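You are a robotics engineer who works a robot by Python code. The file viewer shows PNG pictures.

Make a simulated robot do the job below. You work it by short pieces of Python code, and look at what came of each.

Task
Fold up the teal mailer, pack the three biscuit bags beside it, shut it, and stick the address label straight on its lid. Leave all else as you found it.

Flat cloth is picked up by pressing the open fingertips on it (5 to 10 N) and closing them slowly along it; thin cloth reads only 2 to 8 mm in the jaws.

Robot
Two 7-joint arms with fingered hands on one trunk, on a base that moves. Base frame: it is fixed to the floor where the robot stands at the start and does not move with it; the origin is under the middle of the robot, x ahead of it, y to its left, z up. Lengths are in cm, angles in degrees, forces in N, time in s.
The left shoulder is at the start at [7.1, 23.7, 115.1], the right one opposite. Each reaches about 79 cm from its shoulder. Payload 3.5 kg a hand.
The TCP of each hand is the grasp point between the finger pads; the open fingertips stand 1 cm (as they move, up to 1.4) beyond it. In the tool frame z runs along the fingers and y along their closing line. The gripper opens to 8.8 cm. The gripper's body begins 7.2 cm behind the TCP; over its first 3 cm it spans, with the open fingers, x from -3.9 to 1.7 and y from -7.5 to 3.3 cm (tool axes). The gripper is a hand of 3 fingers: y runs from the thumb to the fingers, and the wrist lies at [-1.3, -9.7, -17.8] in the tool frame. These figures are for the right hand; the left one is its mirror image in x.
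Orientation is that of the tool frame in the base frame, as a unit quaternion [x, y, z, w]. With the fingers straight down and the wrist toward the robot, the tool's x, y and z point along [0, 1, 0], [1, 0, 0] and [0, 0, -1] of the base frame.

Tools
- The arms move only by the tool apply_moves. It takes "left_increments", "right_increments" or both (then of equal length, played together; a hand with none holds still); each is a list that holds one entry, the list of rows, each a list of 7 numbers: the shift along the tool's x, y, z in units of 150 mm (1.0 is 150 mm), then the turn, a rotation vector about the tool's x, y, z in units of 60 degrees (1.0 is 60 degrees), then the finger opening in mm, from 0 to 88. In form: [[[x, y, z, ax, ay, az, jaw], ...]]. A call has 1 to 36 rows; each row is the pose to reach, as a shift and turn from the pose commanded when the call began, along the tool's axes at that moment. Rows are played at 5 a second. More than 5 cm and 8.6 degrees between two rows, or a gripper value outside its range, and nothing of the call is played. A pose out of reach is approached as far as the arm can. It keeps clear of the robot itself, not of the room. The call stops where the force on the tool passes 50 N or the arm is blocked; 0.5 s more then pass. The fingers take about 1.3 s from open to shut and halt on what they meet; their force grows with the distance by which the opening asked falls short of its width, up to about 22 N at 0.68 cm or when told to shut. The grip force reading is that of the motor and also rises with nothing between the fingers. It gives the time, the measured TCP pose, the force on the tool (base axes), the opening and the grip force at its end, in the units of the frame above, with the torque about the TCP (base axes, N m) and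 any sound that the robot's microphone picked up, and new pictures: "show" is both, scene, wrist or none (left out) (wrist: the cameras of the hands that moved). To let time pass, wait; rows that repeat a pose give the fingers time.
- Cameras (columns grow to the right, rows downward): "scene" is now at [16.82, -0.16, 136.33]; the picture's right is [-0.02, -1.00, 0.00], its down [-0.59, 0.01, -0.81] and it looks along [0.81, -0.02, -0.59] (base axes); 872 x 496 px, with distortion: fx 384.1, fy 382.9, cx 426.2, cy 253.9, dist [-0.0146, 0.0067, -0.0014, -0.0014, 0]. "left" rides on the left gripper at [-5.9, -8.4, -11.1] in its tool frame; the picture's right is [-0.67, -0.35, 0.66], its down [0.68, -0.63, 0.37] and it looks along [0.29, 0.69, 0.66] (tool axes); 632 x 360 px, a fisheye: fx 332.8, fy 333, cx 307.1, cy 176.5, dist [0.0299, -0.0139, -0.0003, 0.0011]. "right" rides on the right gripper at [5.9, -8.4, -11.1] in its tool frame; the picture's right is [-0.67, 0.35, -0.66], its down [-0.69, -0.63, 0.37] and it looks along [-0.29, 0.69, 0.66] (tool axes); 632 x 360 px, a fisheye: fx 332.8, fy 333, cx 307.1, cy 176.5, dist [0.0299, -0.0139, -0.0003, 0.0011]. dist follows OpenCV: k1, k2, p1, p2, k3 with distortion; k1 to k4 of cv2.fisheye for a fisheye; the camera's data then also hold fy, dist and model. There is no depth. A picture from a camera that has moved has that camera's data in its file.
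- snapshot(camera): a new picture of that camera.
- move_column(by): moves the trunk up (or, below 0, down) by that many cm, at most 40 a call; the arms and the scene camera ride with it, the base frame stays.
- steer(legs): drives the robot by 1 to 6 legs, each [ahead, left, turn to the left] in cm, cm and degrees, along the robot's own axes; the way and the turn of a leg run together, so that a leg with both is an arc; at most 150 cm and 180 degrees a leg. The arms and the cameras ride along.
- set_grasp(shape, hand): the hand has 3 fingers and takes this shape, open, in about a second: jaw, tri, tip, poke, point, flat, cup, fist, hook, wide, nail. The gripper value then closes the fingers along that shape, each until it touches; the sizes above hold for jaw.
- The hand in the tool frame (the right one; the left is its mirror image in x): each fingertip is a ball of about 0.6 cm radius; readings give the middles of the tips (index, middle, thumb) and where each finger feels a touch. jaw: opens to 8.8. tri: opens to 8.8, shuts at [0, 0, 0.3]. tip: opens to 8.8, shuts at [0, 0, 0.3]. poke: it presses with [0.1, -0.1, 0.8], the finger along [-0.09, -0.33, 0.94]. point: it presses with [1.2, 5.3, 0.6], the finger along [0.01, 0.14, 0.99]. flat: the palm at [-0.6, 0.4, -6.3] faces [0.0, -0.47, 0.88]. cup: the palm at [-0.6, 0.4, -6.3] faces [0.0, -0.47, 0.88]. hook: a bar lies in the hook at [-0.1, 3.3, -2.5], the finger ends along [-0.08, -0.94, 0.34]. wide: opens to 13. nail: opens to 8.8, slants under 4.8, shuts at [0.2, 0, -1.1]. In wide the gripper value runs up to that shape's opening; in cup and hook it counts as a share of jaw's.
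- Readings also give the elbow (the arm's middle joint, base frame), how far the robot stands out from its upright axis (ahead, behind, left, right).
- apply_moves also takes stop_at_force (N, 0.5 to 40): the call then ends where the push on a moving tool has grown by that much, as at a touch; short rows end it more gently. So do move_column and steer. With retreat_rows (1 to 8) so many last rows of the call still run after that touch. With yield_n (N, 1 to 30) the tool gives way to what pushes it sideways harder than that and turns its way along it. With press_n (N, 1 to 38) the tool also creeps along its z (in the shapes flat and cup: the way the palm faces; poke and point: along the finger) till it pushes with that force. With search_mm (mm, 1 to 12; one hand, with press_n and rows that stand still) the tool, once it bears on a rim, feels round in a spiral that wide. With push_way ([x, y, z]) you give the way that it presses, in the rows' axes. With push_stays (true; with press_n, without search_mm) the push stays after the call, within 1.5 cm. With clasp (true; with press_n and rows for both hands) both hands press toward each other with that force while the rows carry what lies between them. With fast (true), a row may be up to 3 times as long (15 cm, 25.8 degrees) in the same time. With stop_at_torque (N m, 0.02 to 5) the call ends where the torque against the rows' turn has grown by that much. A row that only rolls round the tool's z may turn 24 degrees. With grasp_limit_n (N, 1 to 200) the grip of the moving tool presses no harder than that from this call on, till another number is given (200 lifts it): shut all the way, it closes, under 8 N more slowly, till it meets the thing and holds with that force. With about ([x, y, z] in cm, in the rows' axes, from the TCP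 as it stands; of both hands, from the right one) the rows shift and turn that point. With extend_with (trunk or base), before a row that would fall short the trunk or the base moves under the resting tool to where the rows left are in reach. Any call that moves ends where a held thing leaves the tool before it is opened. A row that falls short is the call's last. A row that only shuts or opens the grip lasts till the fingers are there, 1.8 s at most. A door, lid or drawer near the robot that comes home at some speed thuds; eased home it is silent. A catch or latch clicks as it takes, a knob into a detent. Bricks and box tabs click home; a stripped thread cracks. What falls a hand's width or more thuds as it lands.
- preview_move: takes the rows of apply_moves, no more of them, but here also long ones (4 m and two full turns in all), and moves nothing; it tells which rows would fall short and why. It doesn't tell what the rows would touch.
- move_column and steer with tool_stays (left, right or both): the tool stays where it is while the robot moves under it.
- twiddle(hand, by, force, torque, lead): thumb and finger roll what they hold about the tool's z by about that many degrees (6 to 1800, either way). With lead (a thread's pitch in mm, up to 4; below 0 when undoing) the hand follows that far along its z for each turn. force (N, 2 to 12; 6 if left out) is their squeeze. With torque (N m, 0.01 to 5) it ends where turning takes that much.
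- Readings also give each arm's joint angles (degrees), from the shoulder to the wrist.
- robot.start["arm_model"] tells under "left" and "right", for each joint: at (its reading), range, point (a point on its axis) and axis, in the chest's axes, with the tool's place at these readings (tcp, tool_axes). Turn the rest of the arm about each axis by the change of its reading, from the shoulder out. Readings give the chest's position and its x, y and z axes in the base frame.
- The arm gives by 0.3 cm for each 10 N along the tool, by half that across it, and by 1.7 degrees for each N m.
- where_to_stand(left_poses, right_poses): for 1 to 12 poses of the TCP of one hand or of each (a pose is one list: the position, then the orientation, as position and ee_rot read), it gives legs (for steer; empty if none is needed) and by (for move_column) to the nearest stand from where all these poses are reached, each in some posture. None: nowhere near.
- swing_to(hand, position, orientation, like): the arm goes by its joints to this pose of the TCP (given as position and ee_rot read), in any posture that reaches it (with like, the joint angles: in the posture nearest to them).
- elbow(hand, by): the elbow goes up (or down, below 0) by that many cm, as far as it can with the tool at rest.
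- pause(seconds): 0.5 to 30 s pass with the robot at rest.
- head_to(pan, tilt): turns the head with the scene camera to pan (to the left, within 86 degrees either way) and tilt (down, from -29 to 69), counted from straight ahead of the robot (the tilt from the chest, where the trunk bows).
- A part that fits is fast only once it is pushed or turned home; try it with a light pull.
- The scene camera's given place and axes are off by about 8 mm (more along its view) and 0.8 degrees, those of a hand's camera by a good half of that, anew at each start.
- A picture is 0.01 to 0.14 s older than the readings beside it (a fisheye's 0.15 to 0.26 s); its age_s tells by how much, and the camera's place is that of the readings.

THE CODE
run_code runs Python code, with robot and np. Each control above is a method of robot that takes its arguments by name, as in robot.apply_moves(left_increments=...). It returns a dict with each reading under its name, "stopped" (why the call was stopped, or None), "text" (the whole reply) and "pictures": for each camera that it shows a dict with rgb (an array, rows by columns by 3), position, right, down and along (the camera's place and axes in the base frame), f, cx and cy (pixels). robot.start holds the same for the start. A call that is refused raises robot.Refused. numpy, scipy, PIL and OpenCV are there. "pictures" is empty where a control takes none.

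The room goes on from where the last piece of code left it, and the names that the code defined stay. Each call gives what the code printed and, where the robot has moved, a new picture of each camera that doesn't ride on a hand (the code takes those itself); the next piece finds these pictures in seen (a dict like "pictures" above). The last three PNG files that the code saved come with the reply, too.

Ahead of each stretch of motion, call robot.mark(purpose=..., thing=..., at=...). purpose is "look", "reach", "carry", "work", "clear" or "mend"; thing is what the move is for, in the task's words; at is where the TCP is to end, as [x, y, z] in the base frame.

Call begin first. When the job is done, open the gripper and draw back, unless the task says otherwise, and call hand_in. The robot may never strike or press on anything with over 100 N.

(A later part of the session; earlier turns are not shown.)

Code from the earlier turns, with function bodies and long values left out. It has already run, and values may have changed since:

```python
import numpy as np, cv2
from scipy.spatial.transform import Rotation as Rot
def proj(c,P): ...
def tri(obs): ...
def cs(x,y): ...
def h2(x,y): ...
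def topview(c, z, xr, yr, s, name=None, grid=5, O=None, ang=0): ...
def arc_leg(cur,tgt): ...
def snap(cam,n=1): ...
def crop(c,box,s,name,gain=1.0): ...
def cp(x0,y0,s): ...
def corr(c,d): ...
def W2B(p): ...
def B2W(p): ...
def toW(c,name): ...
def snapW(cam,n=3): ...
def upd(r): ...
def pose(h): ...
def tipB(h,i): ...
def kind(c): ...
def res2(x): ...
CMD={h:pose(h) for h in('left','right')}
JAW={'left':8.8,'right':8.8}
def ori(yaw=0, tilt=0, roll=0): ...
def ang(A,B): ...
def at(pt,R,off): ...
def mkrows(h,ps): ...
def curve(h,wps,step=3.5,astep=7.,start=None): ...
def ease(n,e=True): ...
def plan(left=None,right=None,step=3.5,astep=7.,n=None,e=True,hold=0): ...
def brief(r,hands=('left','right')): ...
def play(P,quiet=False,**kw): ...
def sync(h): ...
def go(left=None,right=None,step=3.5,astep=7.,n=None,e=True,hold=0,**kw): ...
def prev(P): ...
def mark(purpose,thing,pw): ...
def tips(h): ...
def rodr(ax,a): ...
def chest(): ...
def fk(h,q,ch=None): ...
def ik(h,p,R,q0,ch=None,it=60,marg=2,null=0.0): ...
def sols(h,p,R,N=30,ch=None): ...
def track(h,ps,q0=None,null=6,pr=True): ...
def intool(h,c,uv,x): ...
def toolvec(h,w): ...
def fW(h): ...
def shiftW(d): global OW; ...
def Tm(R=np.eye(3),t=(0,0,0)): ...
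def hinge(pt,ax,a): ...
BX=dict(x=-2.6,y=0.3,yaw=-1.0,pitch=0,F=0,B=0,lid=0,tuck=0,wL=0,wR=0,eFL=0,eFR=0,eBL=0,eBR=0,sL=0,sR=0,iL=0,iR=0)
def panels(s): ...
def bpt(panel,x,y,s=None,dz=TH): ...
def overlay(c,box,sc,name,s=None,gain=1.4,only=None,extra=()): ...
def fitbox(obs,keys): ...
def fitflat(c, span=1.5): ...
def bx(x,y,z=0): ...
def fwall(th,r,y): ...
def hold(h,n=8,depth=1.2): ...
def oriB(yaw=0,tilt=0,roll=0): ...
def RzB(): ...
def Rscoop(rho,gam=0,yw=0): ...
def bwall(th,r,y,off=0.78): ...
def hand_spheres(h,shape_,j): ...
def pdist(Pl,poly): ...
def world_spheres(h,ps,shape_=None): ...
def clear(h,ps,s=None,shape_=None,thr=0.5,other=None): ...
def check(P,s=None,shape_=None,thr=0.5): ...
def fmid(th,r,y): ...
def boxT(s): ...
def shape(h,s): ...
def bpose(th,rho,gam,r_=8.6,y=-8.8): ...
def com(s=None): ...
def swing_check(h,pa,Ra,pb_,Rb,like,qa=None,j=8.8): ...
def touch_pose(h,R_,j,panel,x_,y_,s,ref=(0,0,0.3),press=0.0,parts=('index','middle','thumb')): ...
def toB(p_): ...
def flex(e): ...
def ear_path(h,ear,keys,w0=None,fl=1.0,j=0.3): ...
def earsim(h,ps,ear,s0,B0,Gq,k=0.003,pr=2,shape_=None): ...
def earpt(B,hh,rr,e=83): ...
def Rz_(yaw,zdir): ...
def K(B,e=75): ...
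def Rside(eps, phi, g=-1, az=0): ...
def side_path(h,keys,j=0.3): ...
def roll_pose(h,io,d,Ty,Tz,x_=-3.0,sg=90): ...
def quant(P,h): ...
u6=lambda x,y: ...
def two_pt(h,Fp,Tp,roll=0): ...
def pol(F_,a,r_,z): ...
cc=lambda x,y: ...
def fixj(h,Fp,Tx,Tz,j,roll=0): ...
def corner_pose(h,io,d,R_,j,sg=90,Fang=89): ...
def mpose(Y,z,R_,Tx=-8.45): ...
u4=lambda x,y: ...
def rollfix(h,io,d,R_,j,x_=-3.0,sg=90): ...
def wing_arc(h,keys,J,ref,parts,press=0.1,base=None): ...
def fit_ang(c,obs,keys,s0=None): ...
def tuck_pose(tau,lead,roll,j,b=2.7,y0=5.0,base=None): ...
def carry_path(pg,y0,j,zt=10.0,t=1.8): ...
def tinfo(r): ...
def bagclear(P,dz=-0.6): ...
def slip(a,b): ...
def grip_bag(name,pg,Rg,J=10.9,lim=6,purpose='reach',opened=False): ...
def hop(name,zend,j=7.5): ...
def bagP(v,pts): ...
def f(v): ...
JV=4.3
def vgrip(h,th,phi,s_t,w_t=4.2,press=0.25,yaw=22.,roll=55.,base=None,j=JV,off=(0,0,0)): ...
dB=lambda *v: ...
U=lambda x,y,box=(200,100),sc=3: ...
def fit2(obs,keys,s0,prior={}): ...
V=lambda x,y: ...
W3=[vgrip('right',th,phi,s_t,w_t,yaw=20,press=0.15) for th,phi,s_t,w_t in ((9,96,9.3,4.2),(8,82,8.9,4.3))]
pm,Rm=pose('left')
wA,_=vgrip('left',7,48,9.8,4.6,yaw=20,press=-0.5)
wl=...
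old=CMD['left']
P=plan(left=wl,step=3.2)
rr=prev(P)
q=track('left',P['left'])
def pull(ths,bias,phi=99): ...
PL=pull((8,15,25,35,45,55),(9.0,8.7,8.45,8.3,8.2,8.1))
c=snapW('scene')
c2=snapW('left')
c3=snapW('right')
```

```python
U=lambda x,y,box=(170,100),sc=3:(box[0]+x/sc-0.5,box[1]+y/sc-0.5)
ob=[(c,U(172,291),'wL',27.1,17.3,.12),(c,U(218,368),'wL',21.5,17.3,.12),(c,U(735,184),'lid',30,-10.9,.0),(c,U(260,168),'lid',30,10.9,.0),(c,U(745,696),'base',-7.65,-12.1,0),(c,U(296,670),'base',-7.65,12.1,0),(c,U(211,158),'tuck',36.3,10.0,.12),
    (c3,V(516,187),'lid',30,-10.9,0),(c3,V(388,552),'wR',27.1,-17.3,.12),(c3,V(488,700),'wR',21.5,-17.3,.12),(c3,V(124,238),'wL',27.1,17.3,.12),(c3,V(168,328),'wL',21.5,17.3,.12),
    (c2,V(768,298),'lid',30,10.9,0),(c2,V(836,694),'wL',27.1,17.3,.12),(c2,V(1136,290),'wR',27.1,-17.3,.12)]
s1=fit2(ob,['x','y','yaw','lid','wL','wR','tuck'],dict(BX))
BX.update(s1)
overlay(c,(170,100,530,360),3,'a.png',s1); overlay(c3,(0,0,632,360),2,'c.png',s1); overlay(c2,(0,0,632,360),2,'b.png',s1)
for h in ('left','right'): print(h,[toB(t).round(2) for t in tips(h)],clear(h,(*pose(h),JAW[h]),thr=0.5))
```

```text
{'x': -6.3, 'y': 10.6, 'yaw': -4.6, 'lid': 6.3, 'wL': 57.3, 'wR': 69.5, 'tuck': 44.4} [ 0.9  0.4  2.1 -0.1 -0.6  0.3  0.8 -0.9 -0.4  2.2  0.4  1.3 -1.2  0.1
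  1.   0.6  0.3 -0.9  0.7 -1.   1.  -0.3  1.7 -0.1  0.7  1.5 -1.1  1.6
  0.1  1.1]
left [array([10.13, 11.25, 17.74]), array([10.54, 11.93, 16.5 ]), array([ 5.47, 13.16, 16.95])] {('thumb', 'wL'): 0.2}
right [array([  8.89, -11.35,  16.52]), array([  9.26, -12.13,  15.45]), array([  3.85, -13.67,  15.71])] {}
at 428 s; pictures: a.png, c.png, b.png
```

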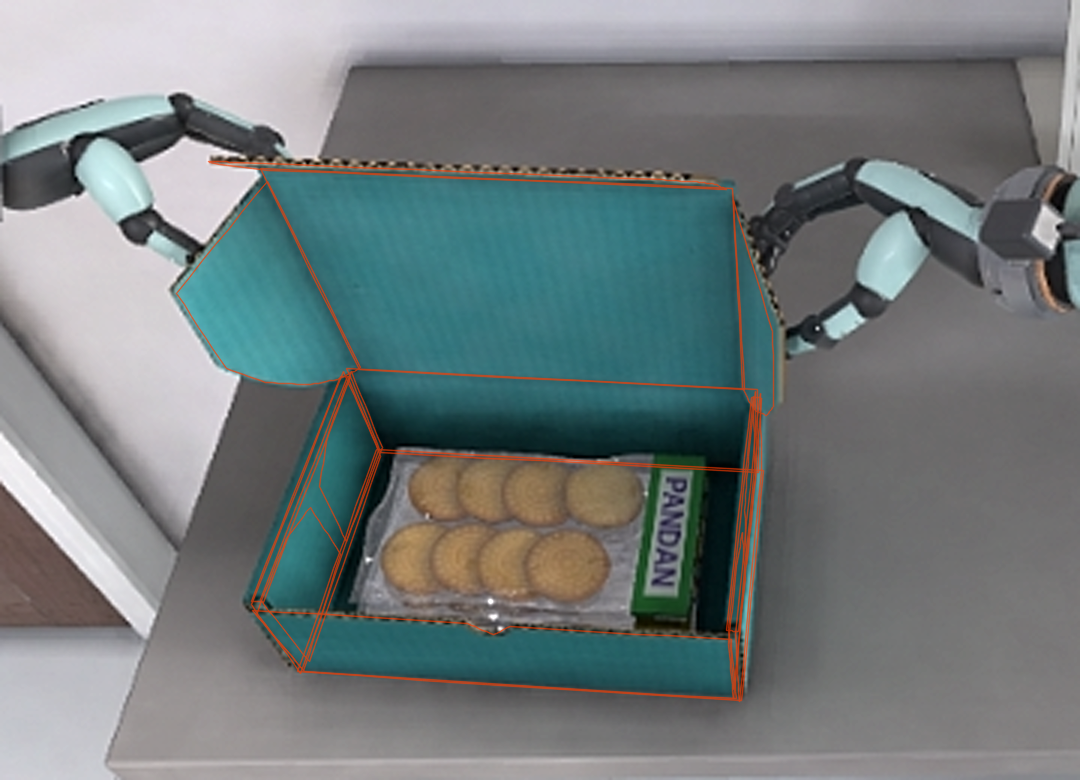

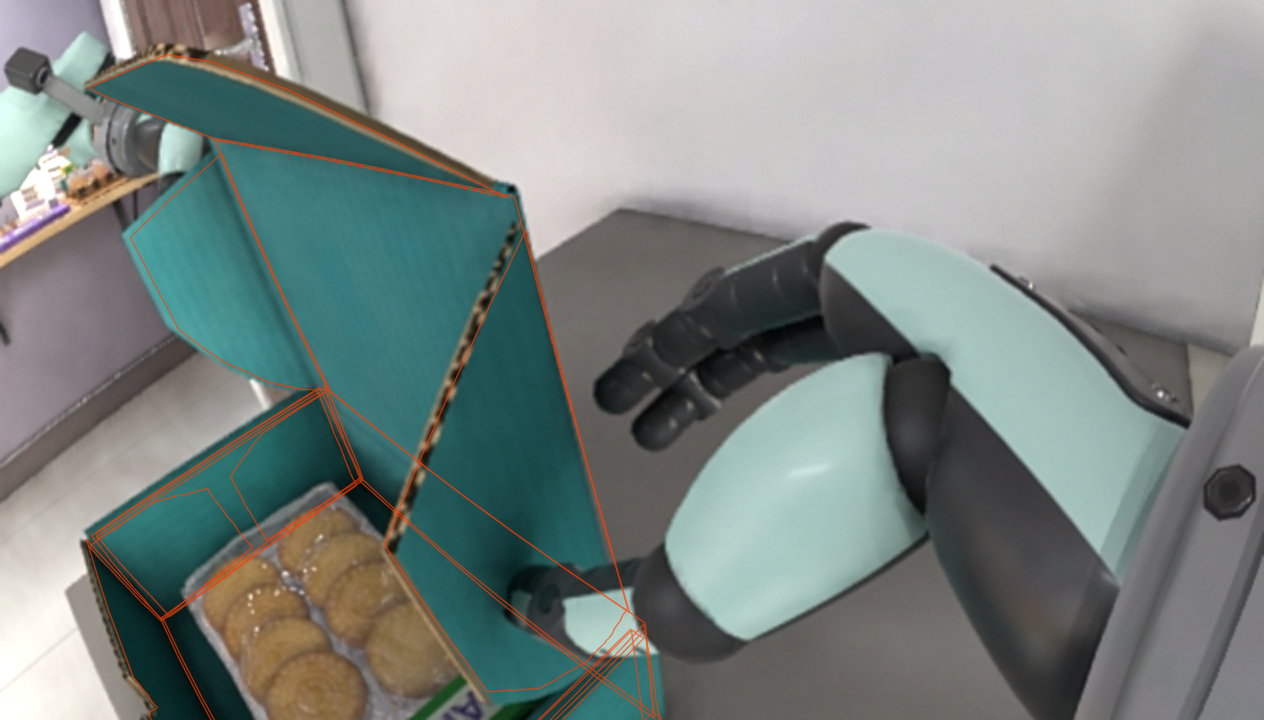

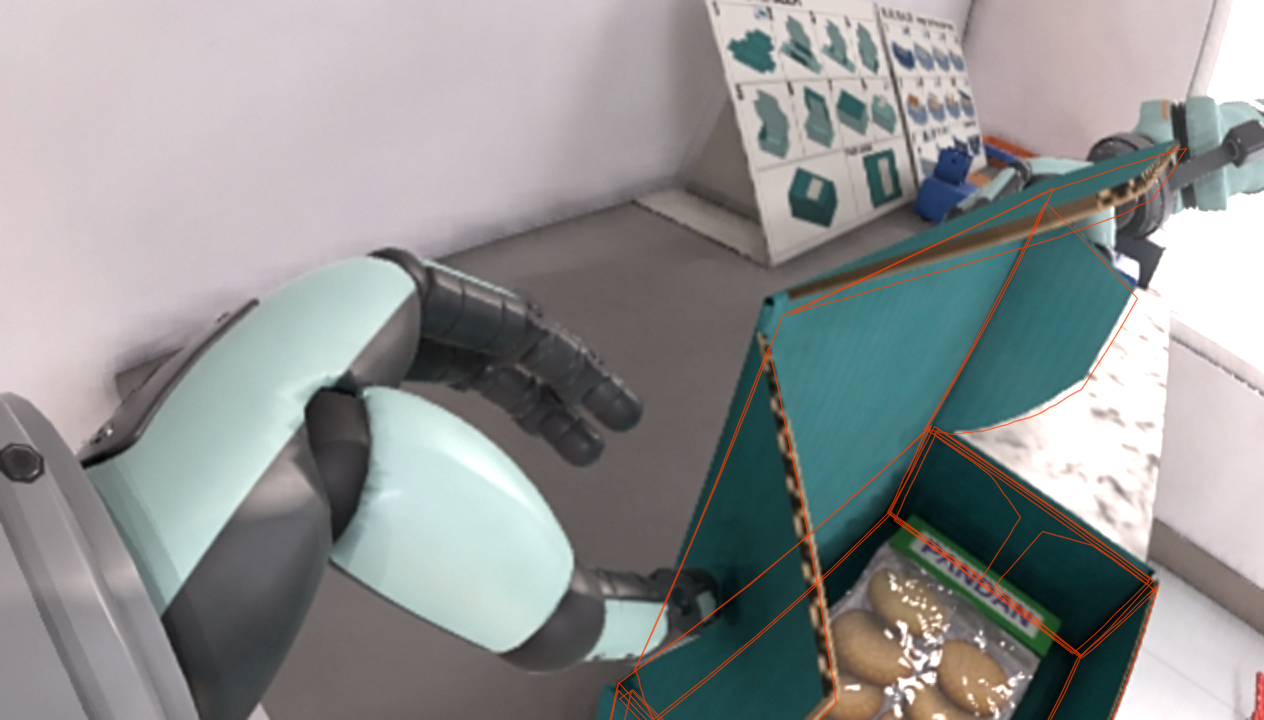

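```python
from scipy.optimize import brentq
print(JAW)
VG={}
for h,w_t in (('left',3.7),('right',3.9)):
    f=lambda yaw: clear(h,*vgrip(h,20,98,8.5,w_t,press=-0.1,yaw=yaw,j=JAW[h]),thr=3)[('index','lid')]
    ys=np.arange(14,42,1.0); cl_=[f(y_) for y_ in ys]; yaw=float(ys[np.argmin(np.abs(np.array(cl_)-0.0))]); VG[h]=(w_t,yaw); print(h,yaw)
def vg(h,th,phi,s_t,yaw=None): return vgrip(h,th,phi,s_t,VG[h][0],press=-0.1,yaw=yaw or VG[h][1],j=JAW[h])
KL=[(7,72,9.35,22),(8,86,9.15,None),(10,98,8.95,None),(17,98,8.6,None),(25,98,8.35,None)]
KR=[(7,78,8.3,22),(8,88,8.15,None),(10,98,8.0,None),(17,98,7.7,None),(25,98,7.45,None)]
wl=[vg('left',*k)[0] for k in KL]; wr=[vg('right',*k)[0] for k in KR]
def sync_rows(wl,wr,ns):
    out={'left':[],'right':[]}
    for h,w in (('left',wl),('right',wr)):
        prev_=CMD[h]
        for (p_,R_,j_),n in zip(w,ns):
            dv=Rot.from_matrix(prev_[1].T@R_).as_rotvec()
            for i in range(1,n+1): out[h].append((prev_[0]+(p_-prev_[0])*i/n,prev_[1]@Rot.from_rotvec(dv*i/n).as_matrix(),j_))
            prev_=(p_,R_)
    return out
P=sync_rows(wl,wr,(2,2,2,2,2)); rr=prev(P)
for h in P: print(h,[toB(w[0]).round(1).tolist() for w in P[h][1::2]],toB(CMD[h][0]).round(1)); track(h,P[h])
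```

```text
{'left': 3.979716941238002, 'right': 4.3}
left 25.0
right 27.0
every row is in reach
left fingertips at the last pose, as now bent (base frame): [[97.8, 61.9, 93.9], [98.9, 62.2, 93.0], [95.2, 65.8, 91.8]]
right fingertips at the last pose, as now bent (base frame): [[91.5, 45.8, 93.0], [91.9, 44.9, 92.1], [86.3, 45.0, 90.8]]
left [[6.4, 12.1, 16.8], [5.9, 11.1, 16.6], [5.4, 10.4, 16.3], [4.5, 10.4, 15.6], [3.5, 10.4, 14.8]] [ 7.9 12.5 17.3]
left maxerr 0.0 qend [ 35.  43.  -7.  77. 131. -80.  -1.] min [ 35.  43. -25.  61. 131. -86.  -1.] max [ 51.  51.  -7.  77. 142. -80.  12.] elbow [-35.  40.  19.]
right [[6.3, -11.8, 15.8], [5.8, -10.9, 15.6], [5.5, -10.2, 15.3], [4.6, -10.2, 14.7], [3.7, -10.2, 13.9]] [  6.2 -13.   16.3]
right maxerr 0.0 qend [ 65.  46. -69.  95.  72. -12.  48.] min [ 65.  44. -76.  85.  72. -26.  29.] max [ 75.  50. -67.  95. 116. -10.  48.] elbow [-26. -41.  27.]
at 428 s; pictures: scene
```

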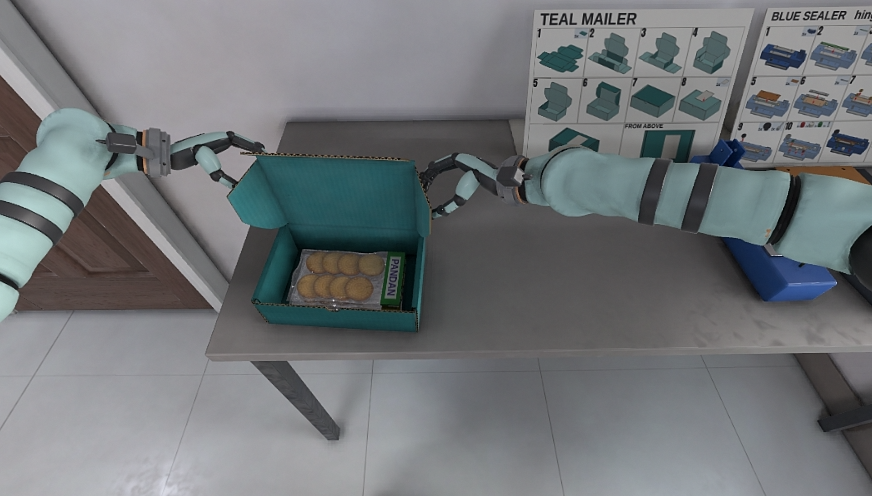

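```python
mark('work','lid wings of the teal mailer',wr[3][0])
r=play({h:P[h][:8] for h in P},stop_at_force=8)
s=dict(BX); s.update(lid=17,wL=98,wR=98)
def look3(s):
    global c,c2,c3
    c=snapW('scene'); c2=snapW('left'); c3=snapW('right')
    overlay(c,(170,100,530,360),3,'a.png',s); overlay(c2,(0,0,632,360),2,'b.png',s); overlay(c3,(0,0,632,360),2,'c.png',s)
look3(s)
```

```text
t 430.7 stopped: None
  left W [-1.02 20.73 15.84] err [-0.03  0.13  0.28] 0.1 F [0.4 1.9 0.2] T [-0.01  0.02 -0.07] open 4.05 grip 0.0 q [42, 52, -21, 74, 140, -75, 2]
  right W [-2.35  0.07 14.77] err [ 0.17 -0.03  0.1 ] 0.5 F [ 0.5 -1.   1. ] T [0.01 0.06 0.03] open 4.32 grip 0.0 q [73, 47, -77, 92, 101, -11, 33]
   left_touch : [None, None, [-0.22, -2.37, 0.58]]
   right_touch : [[0.69, 2.35, 0.53], None, [0.28, -2.62, 0.74]]
   left joints allow a turn about the tool's z of : [50.0, -140.0]
   right joints allow a turn about the tool's z of : [0.0, 0.0]
   stops so far : 1, the hardest at 51 N
at 431 s; pictures: scene, a.png, b.png, c.png
```

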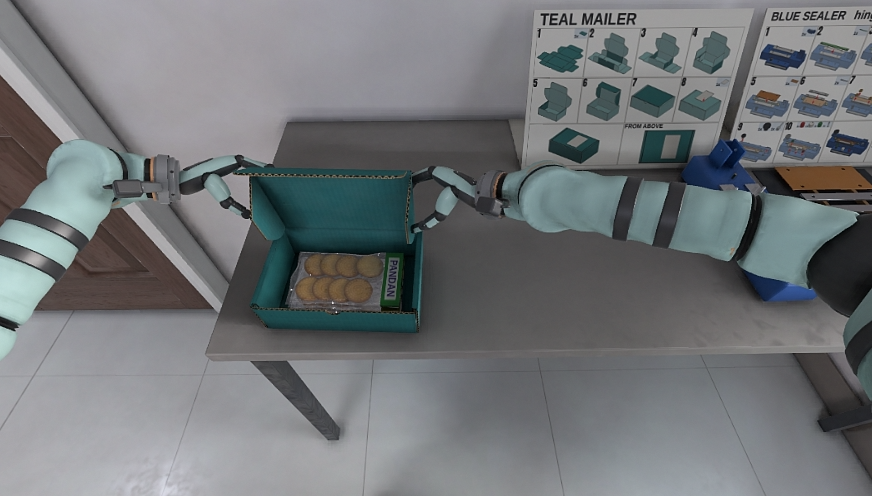

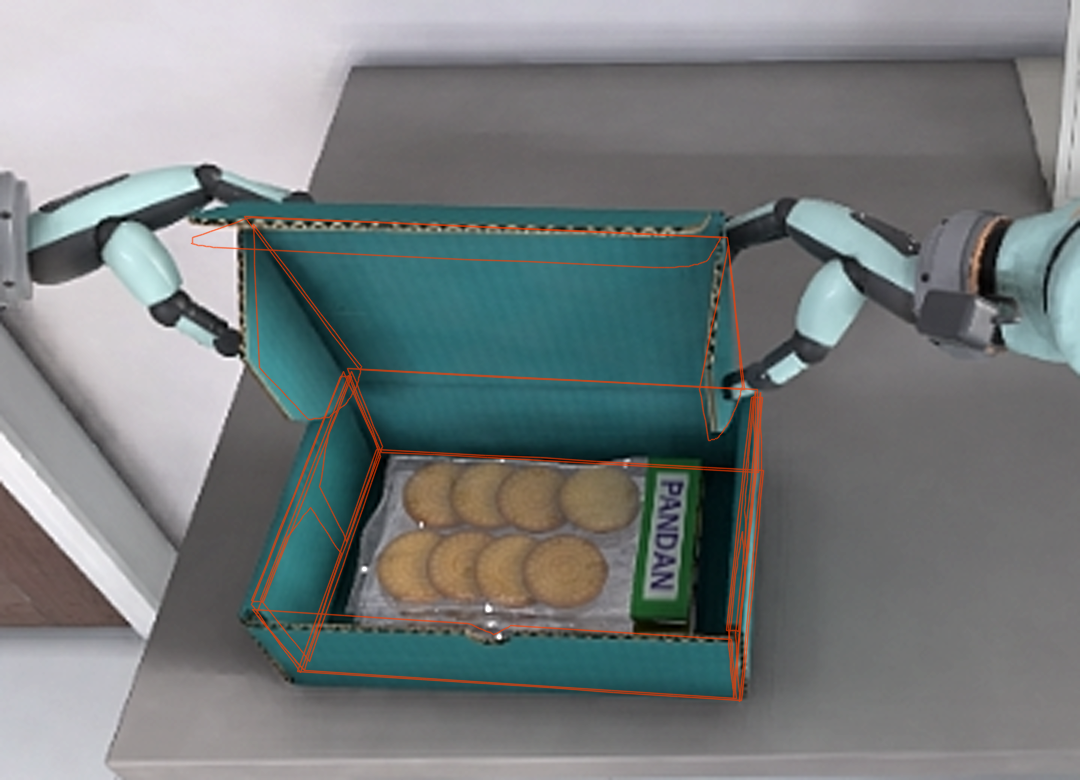

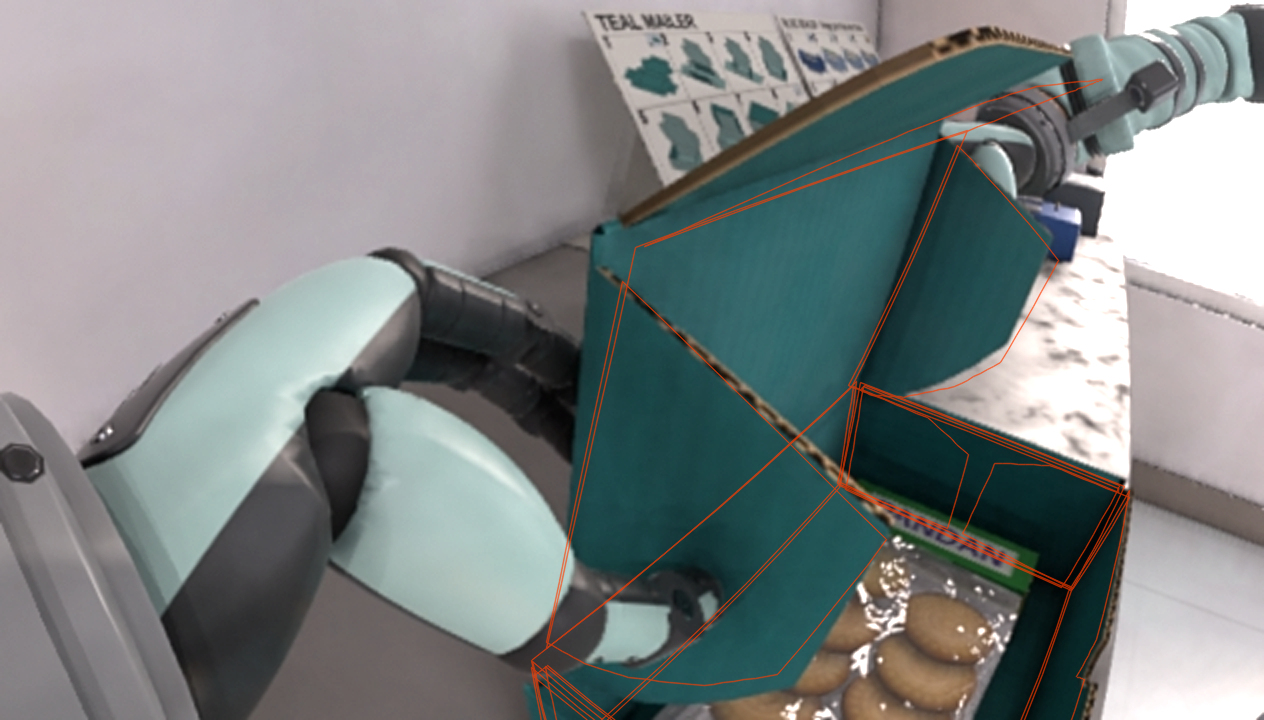

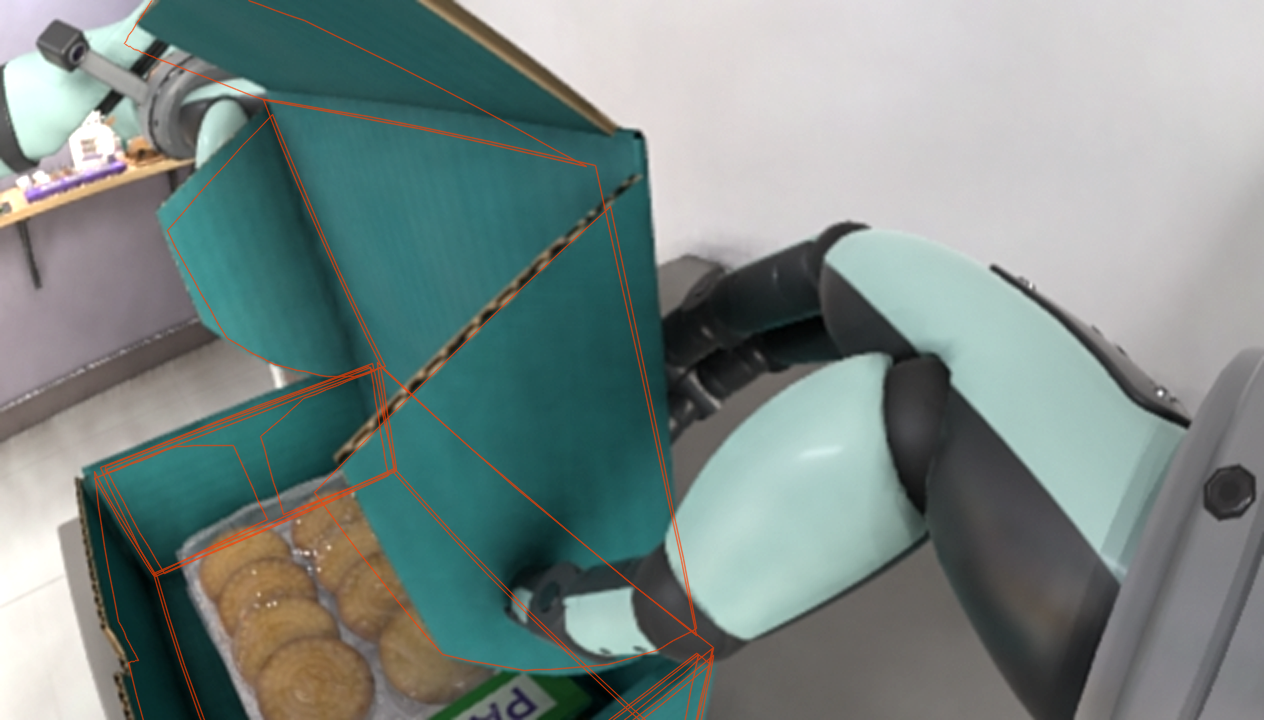

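```python
ob=[(c,U(243,356),'wL',27.1,17.3,.12),(c,U(293,420),'wL',21.5,17.3,.12),(c,U(723,213),'lid',30,-10.9,.0),(c,U(748,698),'base',-7.65,-12.1,0),(c,U(293,682),'base',-7.65,12.1,0),(c,U(192,219),'tuck',36.3,10.0,.12),
    (c3,V(642,132),'lid',30,-10.9,0),(c3,V(335,460),'wR',27.1,-17.3,.12),(c3,V(442,654),'wR',21.5,-17.3,.12),(c3,V(158,212),'wL',27.1,17.3,.12),(c3,V(204,322),'wL',21.5,17.3,.12),
    (c2,V(596,230),'lid',30,10.9,0),(c2,V(894,523),'wL',27.1,17.3,.12),(c2,V(780,672),'wL',21.5,17.3,.12),(c2,V(1052,234),'wR',27.1,-17.3,.12),(c2,V(1008,344),'wR',21.5,-17.3,.12)]
s1=fit2(ob,['x','y','yaw','lid','wL','wR','tuck','pb'],s)
look3(s1)
for h in ('left','right'): print(h,clear(h,(*pose(h),JAW[h]),s1,thr=0.9))
```

```text
{'x': -6.7, 'y': 10.7, 'yaw': -3.3, 'lid': 12.6, 'wL': 95.8, 'wR': 94.6, 'tuck': 45.1, 'pb': -0.4} [ 0.5  0.1 -0.1 -1.   0.7  0.4 -0.7  2.   1.   1.  -1.7  0.2 -0.8 -0.2
  0.9 -0.3  1.3 -1.   0.6  0.   1.4  0.4  1.2 -1.4 -1.2 -0.   0.8  1.1
  0.1  0.6 -0.7  0.3]
left {('index', 'lid'): 0.1, ('middle', 'lid'): 0.5, ('thumb', 'wL'): -0.1}
right {('index', 'lid'): -0.1, ('middle', 'lid'): 0.3, ('index', 'wR'): 0.8, ('thumb', 'wR'): -0.0}
at 431 s; pictures: a.png, b.png, c.png
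```

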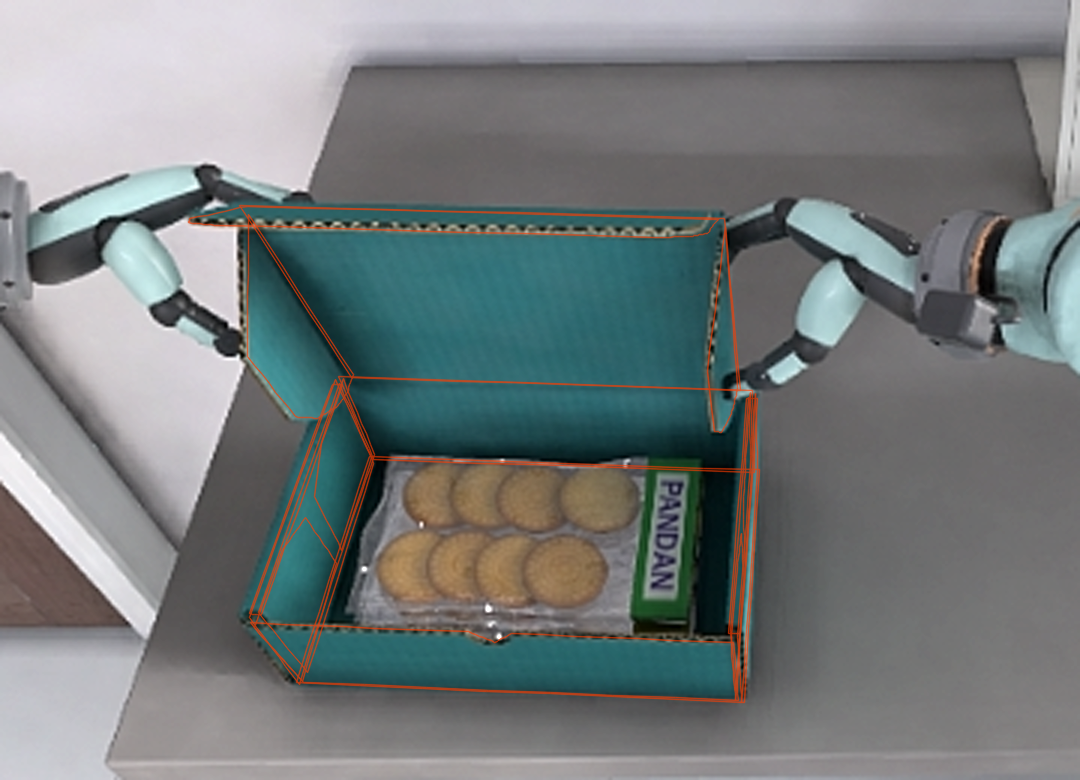

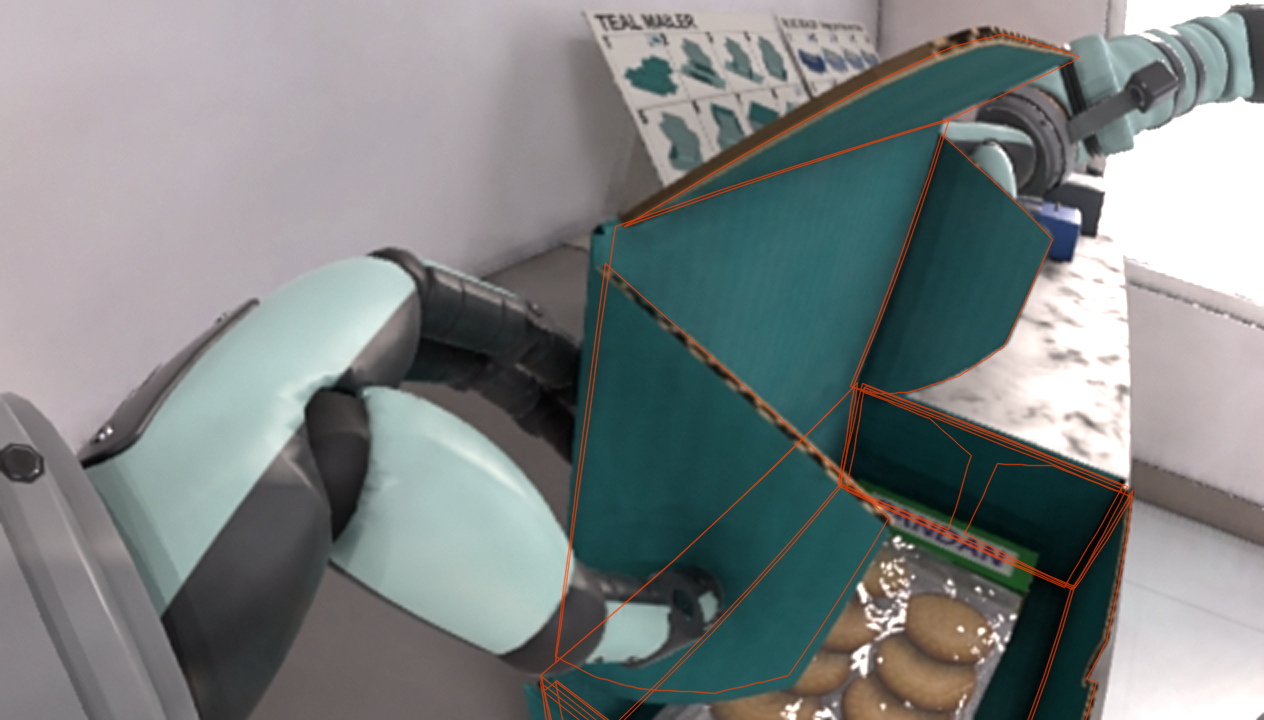

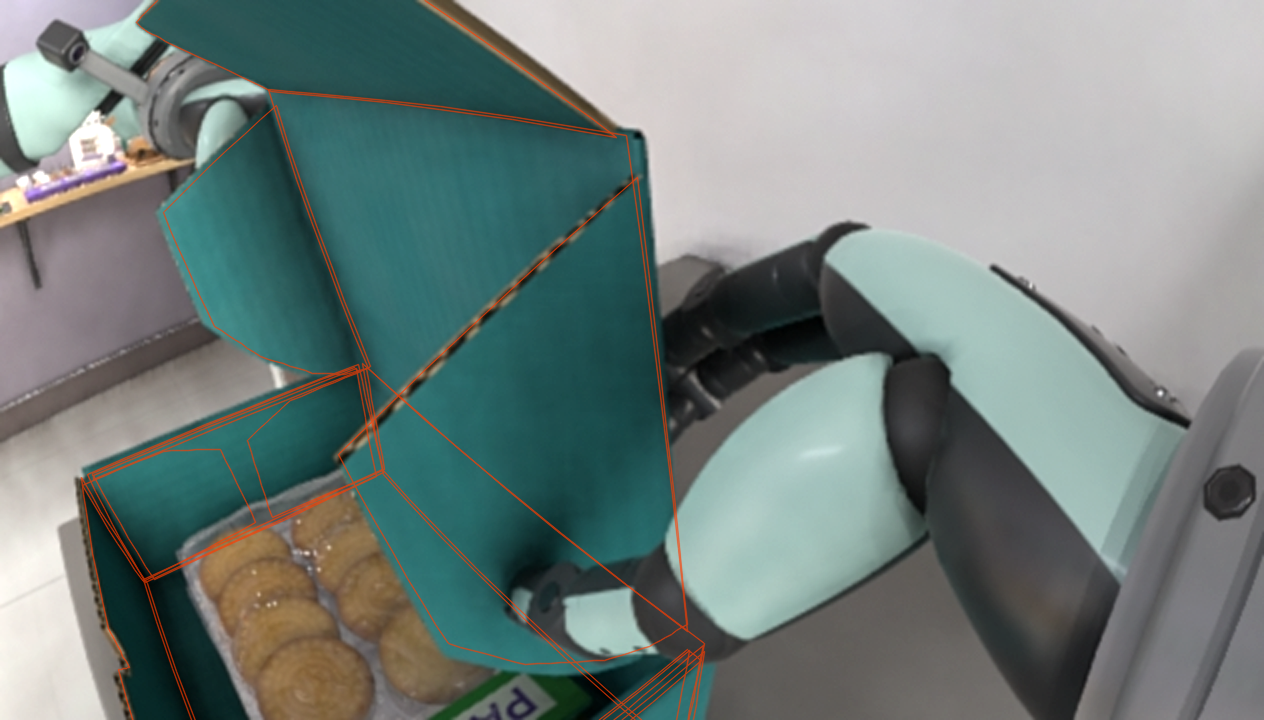

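```python
s1['pb']=0; BX.update(s1); sync('left'); sync('right')
def lidc(h,i=2):
    T,_=panels(BX); q_=(tips(h)[i]-T['lid'][:3,3])@T['lid'][:3,:3]; return (q_-[15,0,0]).round(2)
for h in ('left','right'): print(h,'thumb',lidc(h),'index',lidc(h,0))
sl,sr=lidc('left')[0],lidc('right')[0]
KL=[(14,103,sl-0.4),(19,104,sl-0.7),(25,104,sl-1.0)]; KR=[(14,103,sr-0.35),(19,104,sr-0.6),(25,104,sr-0.85)]
wl=[vg('left',*k)[0] for k in KL]; wr=[vg('right',*k)[0] for k in KR]
P=sync_rows(wl,wr,(2,2,2)); rr=prev(P)
if 'every row is in reach' in rr['text']:
    mark('work','lid of the teal mailer',wr[-1][0])
    r=play(P,stop_at_force=8)
s=dict(BX); s.update(lid=25,wL=102,wR=102); look3(s)
```

```text
left thumb [ 8.4  11.35  4.02] index [ 9.2   8.77 -0.5 ]
right thumb [  7.39 -11.4    4.41] index [ 8.05 -8.66 -0.44]
every row is in reach
left fingertips at the last pose, as now bent (base frame): [[97.5, 61.7, 92.7], [98.6, 62.0, 91.8], [94.7, 65.5, 90.6]]
right fingertips at the last pose, as now bent (base frame): [[91.7, 46.4, 92.1], [92.2, 45.5, 91.2], [86.6, 45.4, 89.9]]
t 432.6 stopped: None
  left W [-2.27 20.5  13.72] err [ 0.    0.05 -0.16] 0.2 F [0.7 1.1 1.7] T [ 0.01 -0.03 -0.03] open 4.11 grip 0.0 q [35, 51, -17, 79, 137, -68, -8]
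  right W [-3.11  0.86 13.11] err [0.04 0.13 0.05] 0.3 F [ 0.5 -2.   2.7] T [ 0.02  0.03 -0.02] open 3.79 grip 2.0 q [64, 44, -68, 93, 82, -12, 37]
   left_touch : [[-0.6, 2.31, 0.49], None, [-0.15, -2.4, 0.54]]
   right_touch : [[0.74, 2.25, 0.5], None, [0.25, -2.23, 0.54]]
   left joints allow a turn about the tool's z of : [60.0, -160.0]
   right joints allow a turn about the tool's z of : [0.0, 0.0]
   stops so far : 1, the hardest at 51 N
at 433 s; pictures: scene, a.png, b.png, c.png
```

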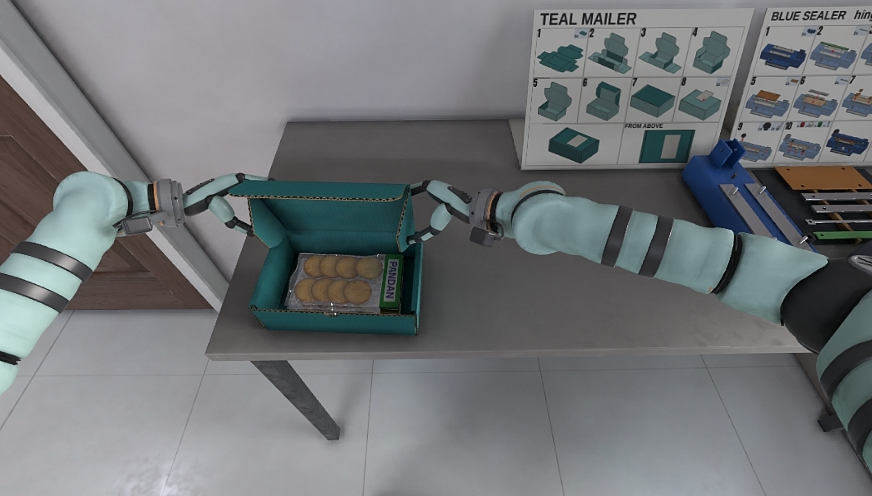

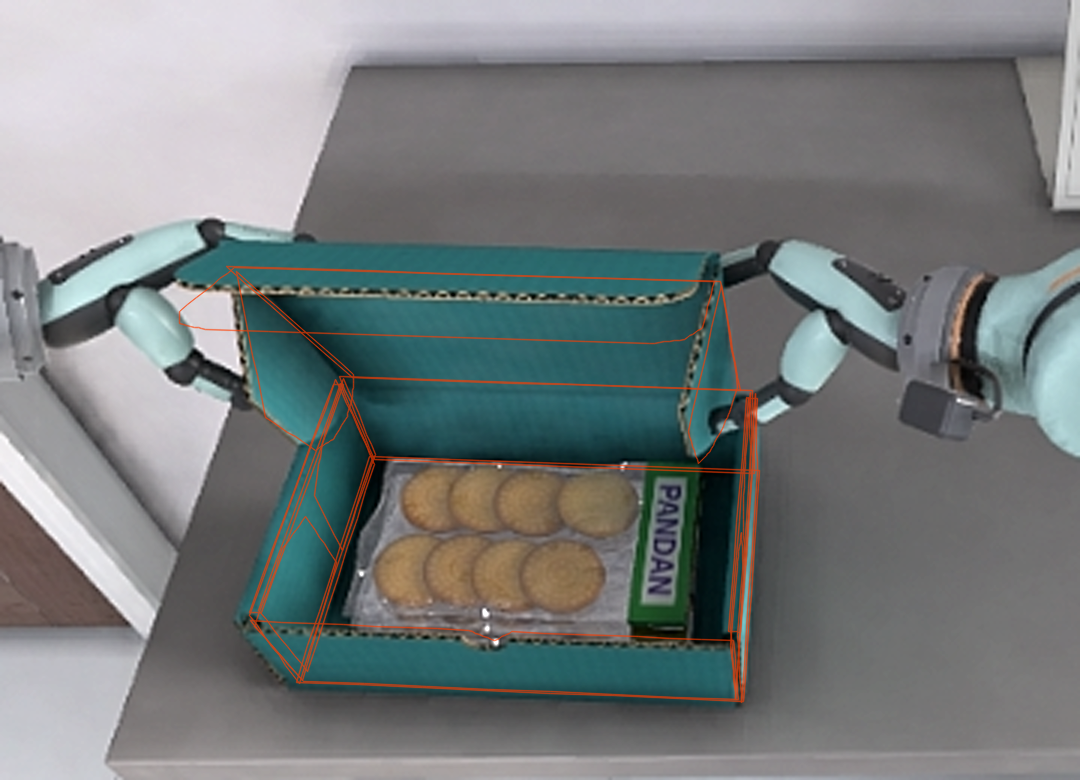

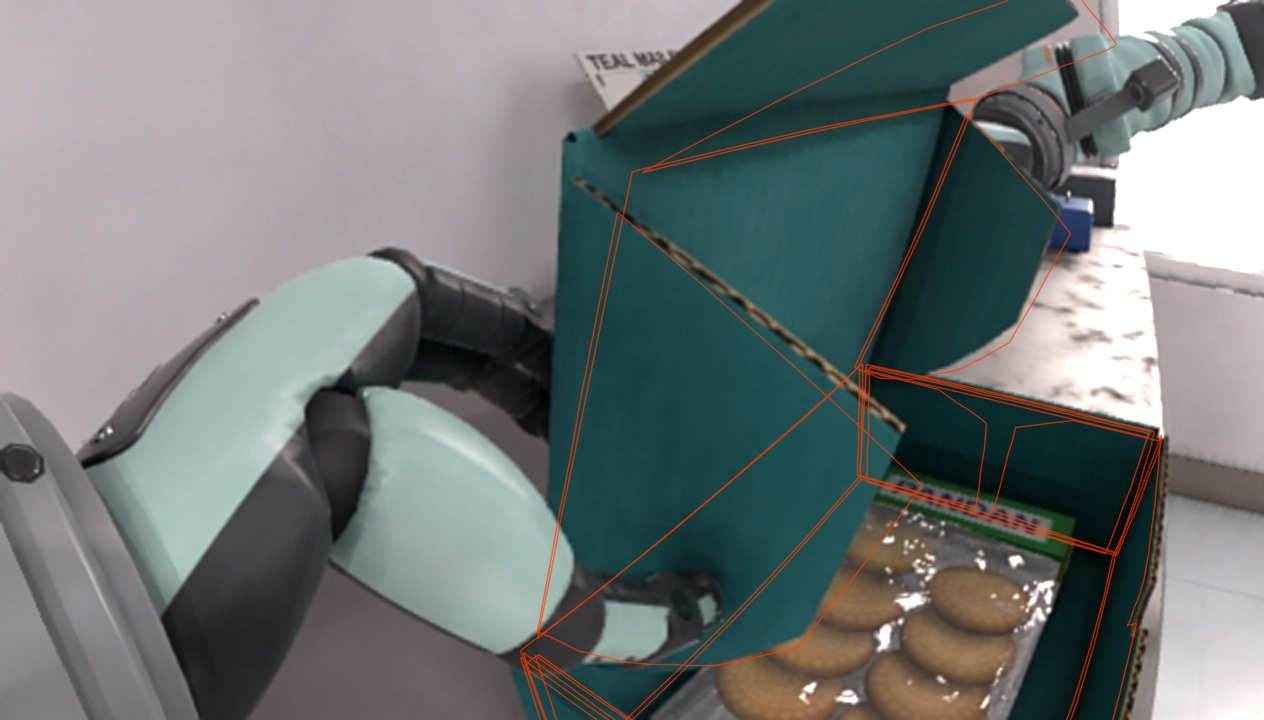

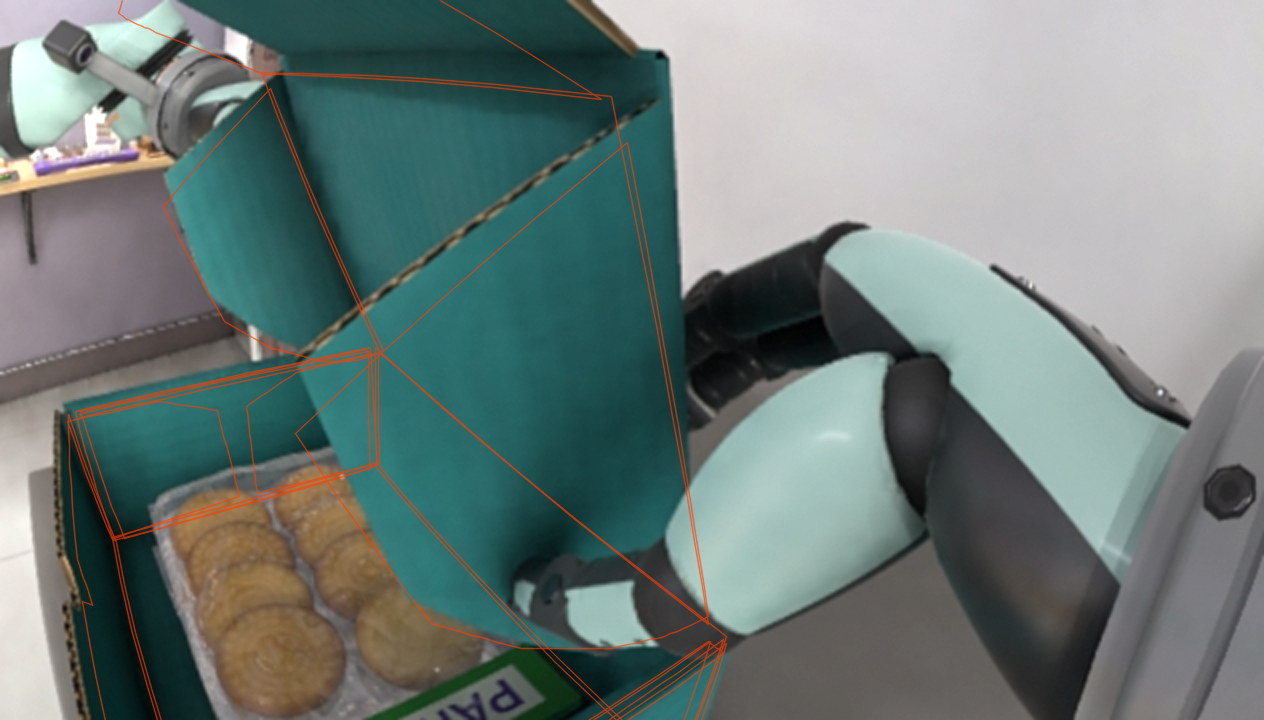

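```python
ob=[(c,U(247,400),'wL',27.1,17.3,.12),(c,U(720,255),'lid',30,-10.9,.0),(c,U(745,705),'base',-7.65,-12.1,0),(c,U(288,686),'base',-7.65,12.1,0),(c,U(176,283),'tuck',36.3,10.0,.12),
    (c3,V(666,54),'lid',30,-10.9,0),(c3,V(302,354),'wR',27.1,-17.3,.12),(c3,V(166,178),'wL',27.1,17.3,.12),
    (c2,V(566,136),'lid',30,10.9,0),(c2,V(905,428),'wL',27.1,17.3,.12),(c2,V(806,636),'wL',21.5,17.3,.12),(c2,V(1060,210),'wR',27.1,-17.3,.12),(c2,V(1018,324),'wR',21.5,-17.3,.12)]
s1=fit2(ob,['x','y','yaw','lid','wL','wR','tuck'],s); BX.update(s1); sync('left'); sync('right')
for h in ('left','right'): print(h,'thumb',lidc(h),'index',lidc(h,0))
def about_hinge(ps,dth,bias=0.0,s=None):
    s=s or BX; T,_=panels(s); o=(T['lid']@[15,0,0.12,1])[:3]; ax=T['lid'][:3,1]
    Q=Rot.from_rotvec(-ax*np.radians(dth)).as_matrix(); p_,R_=ps[:2]
    return (o+Q@(p_-bias*T['lid'][:3,0]-o),Q@R_,ps[2])
D=(4,8,12,16,20,24,27)
P={h:[about_hinge((*CMD[h],JAW[h]),d,bias=(0.012 if h=='right' else 0.02)*d) for d in D] for h in ('left','right')}
s=dict(BX); s['lid']+=27
for h in P: print(h,toB(P[h][-1][0]).round(1),clear(h,P[h][-1],s,thr=1.0)); track(h,P[h])
rr=prev(P)
```

```text
{'x': -7.2, 'y': 10.9, 'yaw': -3.3, 'lid': 19.1, 'wL': 100.8, 'wR': 105.4, 'tuck': 46.1} [ 1.5 -1.  -0.2 -0.6 -0.7  2.7  0.9  2.6 -0.7  0.1 -0.4  1.4  1.2  0.2
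  0.4  0.1  0.9 -0.  -0.8  1.4 -1.3  0.1 -0.1 -0.4 -1.   0.5]
left thumb [ 6.73 10.92  4.33] index [ 7.45  8.25 -0.35]
right thumb [  5.91 -10.83   4.05] index [ 6.71 -8.07 -0.33]
left [ 2.3  9.9 11. ] {('index', 'lid'): -0.3, ('middle', 'lid'): 0.1, ('index', 'wL'): 0.9, ('thumb', 'wL'): -0.2, ('thumb', 'pL'): 1.0, ('thumb', 'iL'): 1.0}
left maxerr 0.0 qend [ 22.  35.   1.  83. 133. -72. -37.] min [ 22.  35. -14.  80. 133. -72. -37.] max [ 33.  48.   1.  83. 136. -68. -12.] elbow [-40.  38.  13.]
right [ 2.7 -9.7 10.7] {('index', 'lid'): -0.1, ('middle', 'lid'): 0.3, ('thumb', 'wR'): 0.1, ('thumb', 'sR'): 1.0, ('thumb', 'pR'): 0.7, ('thumb', 'iR'): 0.7}
right maxerr 0.0 qend [ 45.  37. -53.  96.  46.  -6.  28.] min [ 45.  37. -65.  93.  46. -12.  28.] max [ 61.  43. -53.  97.  74.  -6.  39.] elbow [-32. -39.  18.]
every row is in reach
left fingertips at the last pose, as now bent (base frame): [[95.1, 62.6, 90.9], [96.4, 62.9, 90.3], [93.5, 66.1, 87.0]]
right fingertips at the last pose, as now bent (base frame): [[89.2, 47.5, 90.3], [89.7, 46.3, 89.7], [85.7, 46.0, 86.7]]
at 433 s; pictures: scene
```

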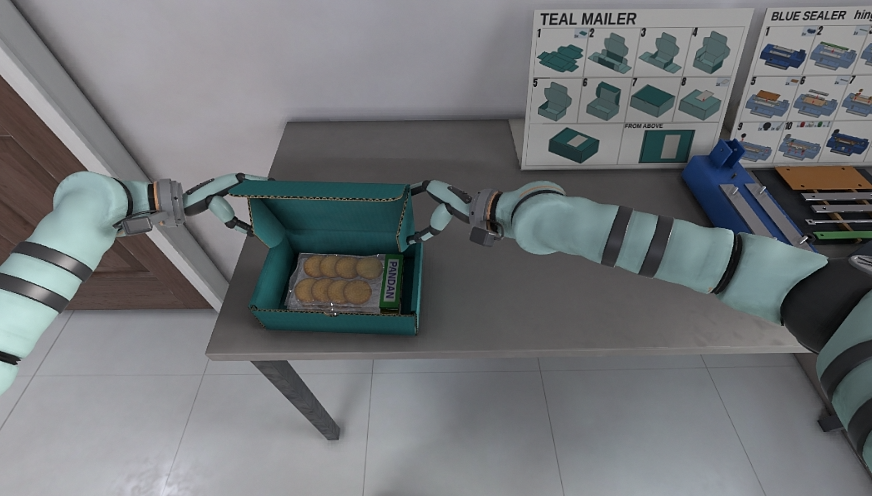

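```python
mark('work','lid of the teal mailer',P['right'][-1][0])
r=play(P,stop_at_force=8,grasp_limit_n=3)
look3(s)
```

```text
t 434.5 stopped: None
  left W [-4.41 20.53 11.18] err [-0.08 -0.05  0.21] 0.5 F [0.5 1.9 3. ] T [0.02 0.01 0.  ] open 4.03 grip 0.0 q [22, 39, -3, 85, 136, -67, -40]
  right W [-5.17  0.93 10.76] err [-0.11 -0.11  0.07] 0.4 F [-0.3 -2.3  2.7] T [0.02 0.03 0.01] open 4.1 grip 0.3 q [45, 37, -53, 97, 46, -6, 28]
   left_touch : [[-0.72, 2.19, 0.41], None, [-0.21, -2.4, 0.57]]
   right_touch : [[0.57, 2.29, 0.5], None, [0.13, -2.52, 0.58]]
   left joints allow a turn about the tool's z of : [70.0, -40.0]
   right joints allow a turn about the tool's z of : [60.0, -230.0]
   stops so far : 1, the hardest at 51 N
at 434 s; pictures: scene, a.png, b.png, c.png
```

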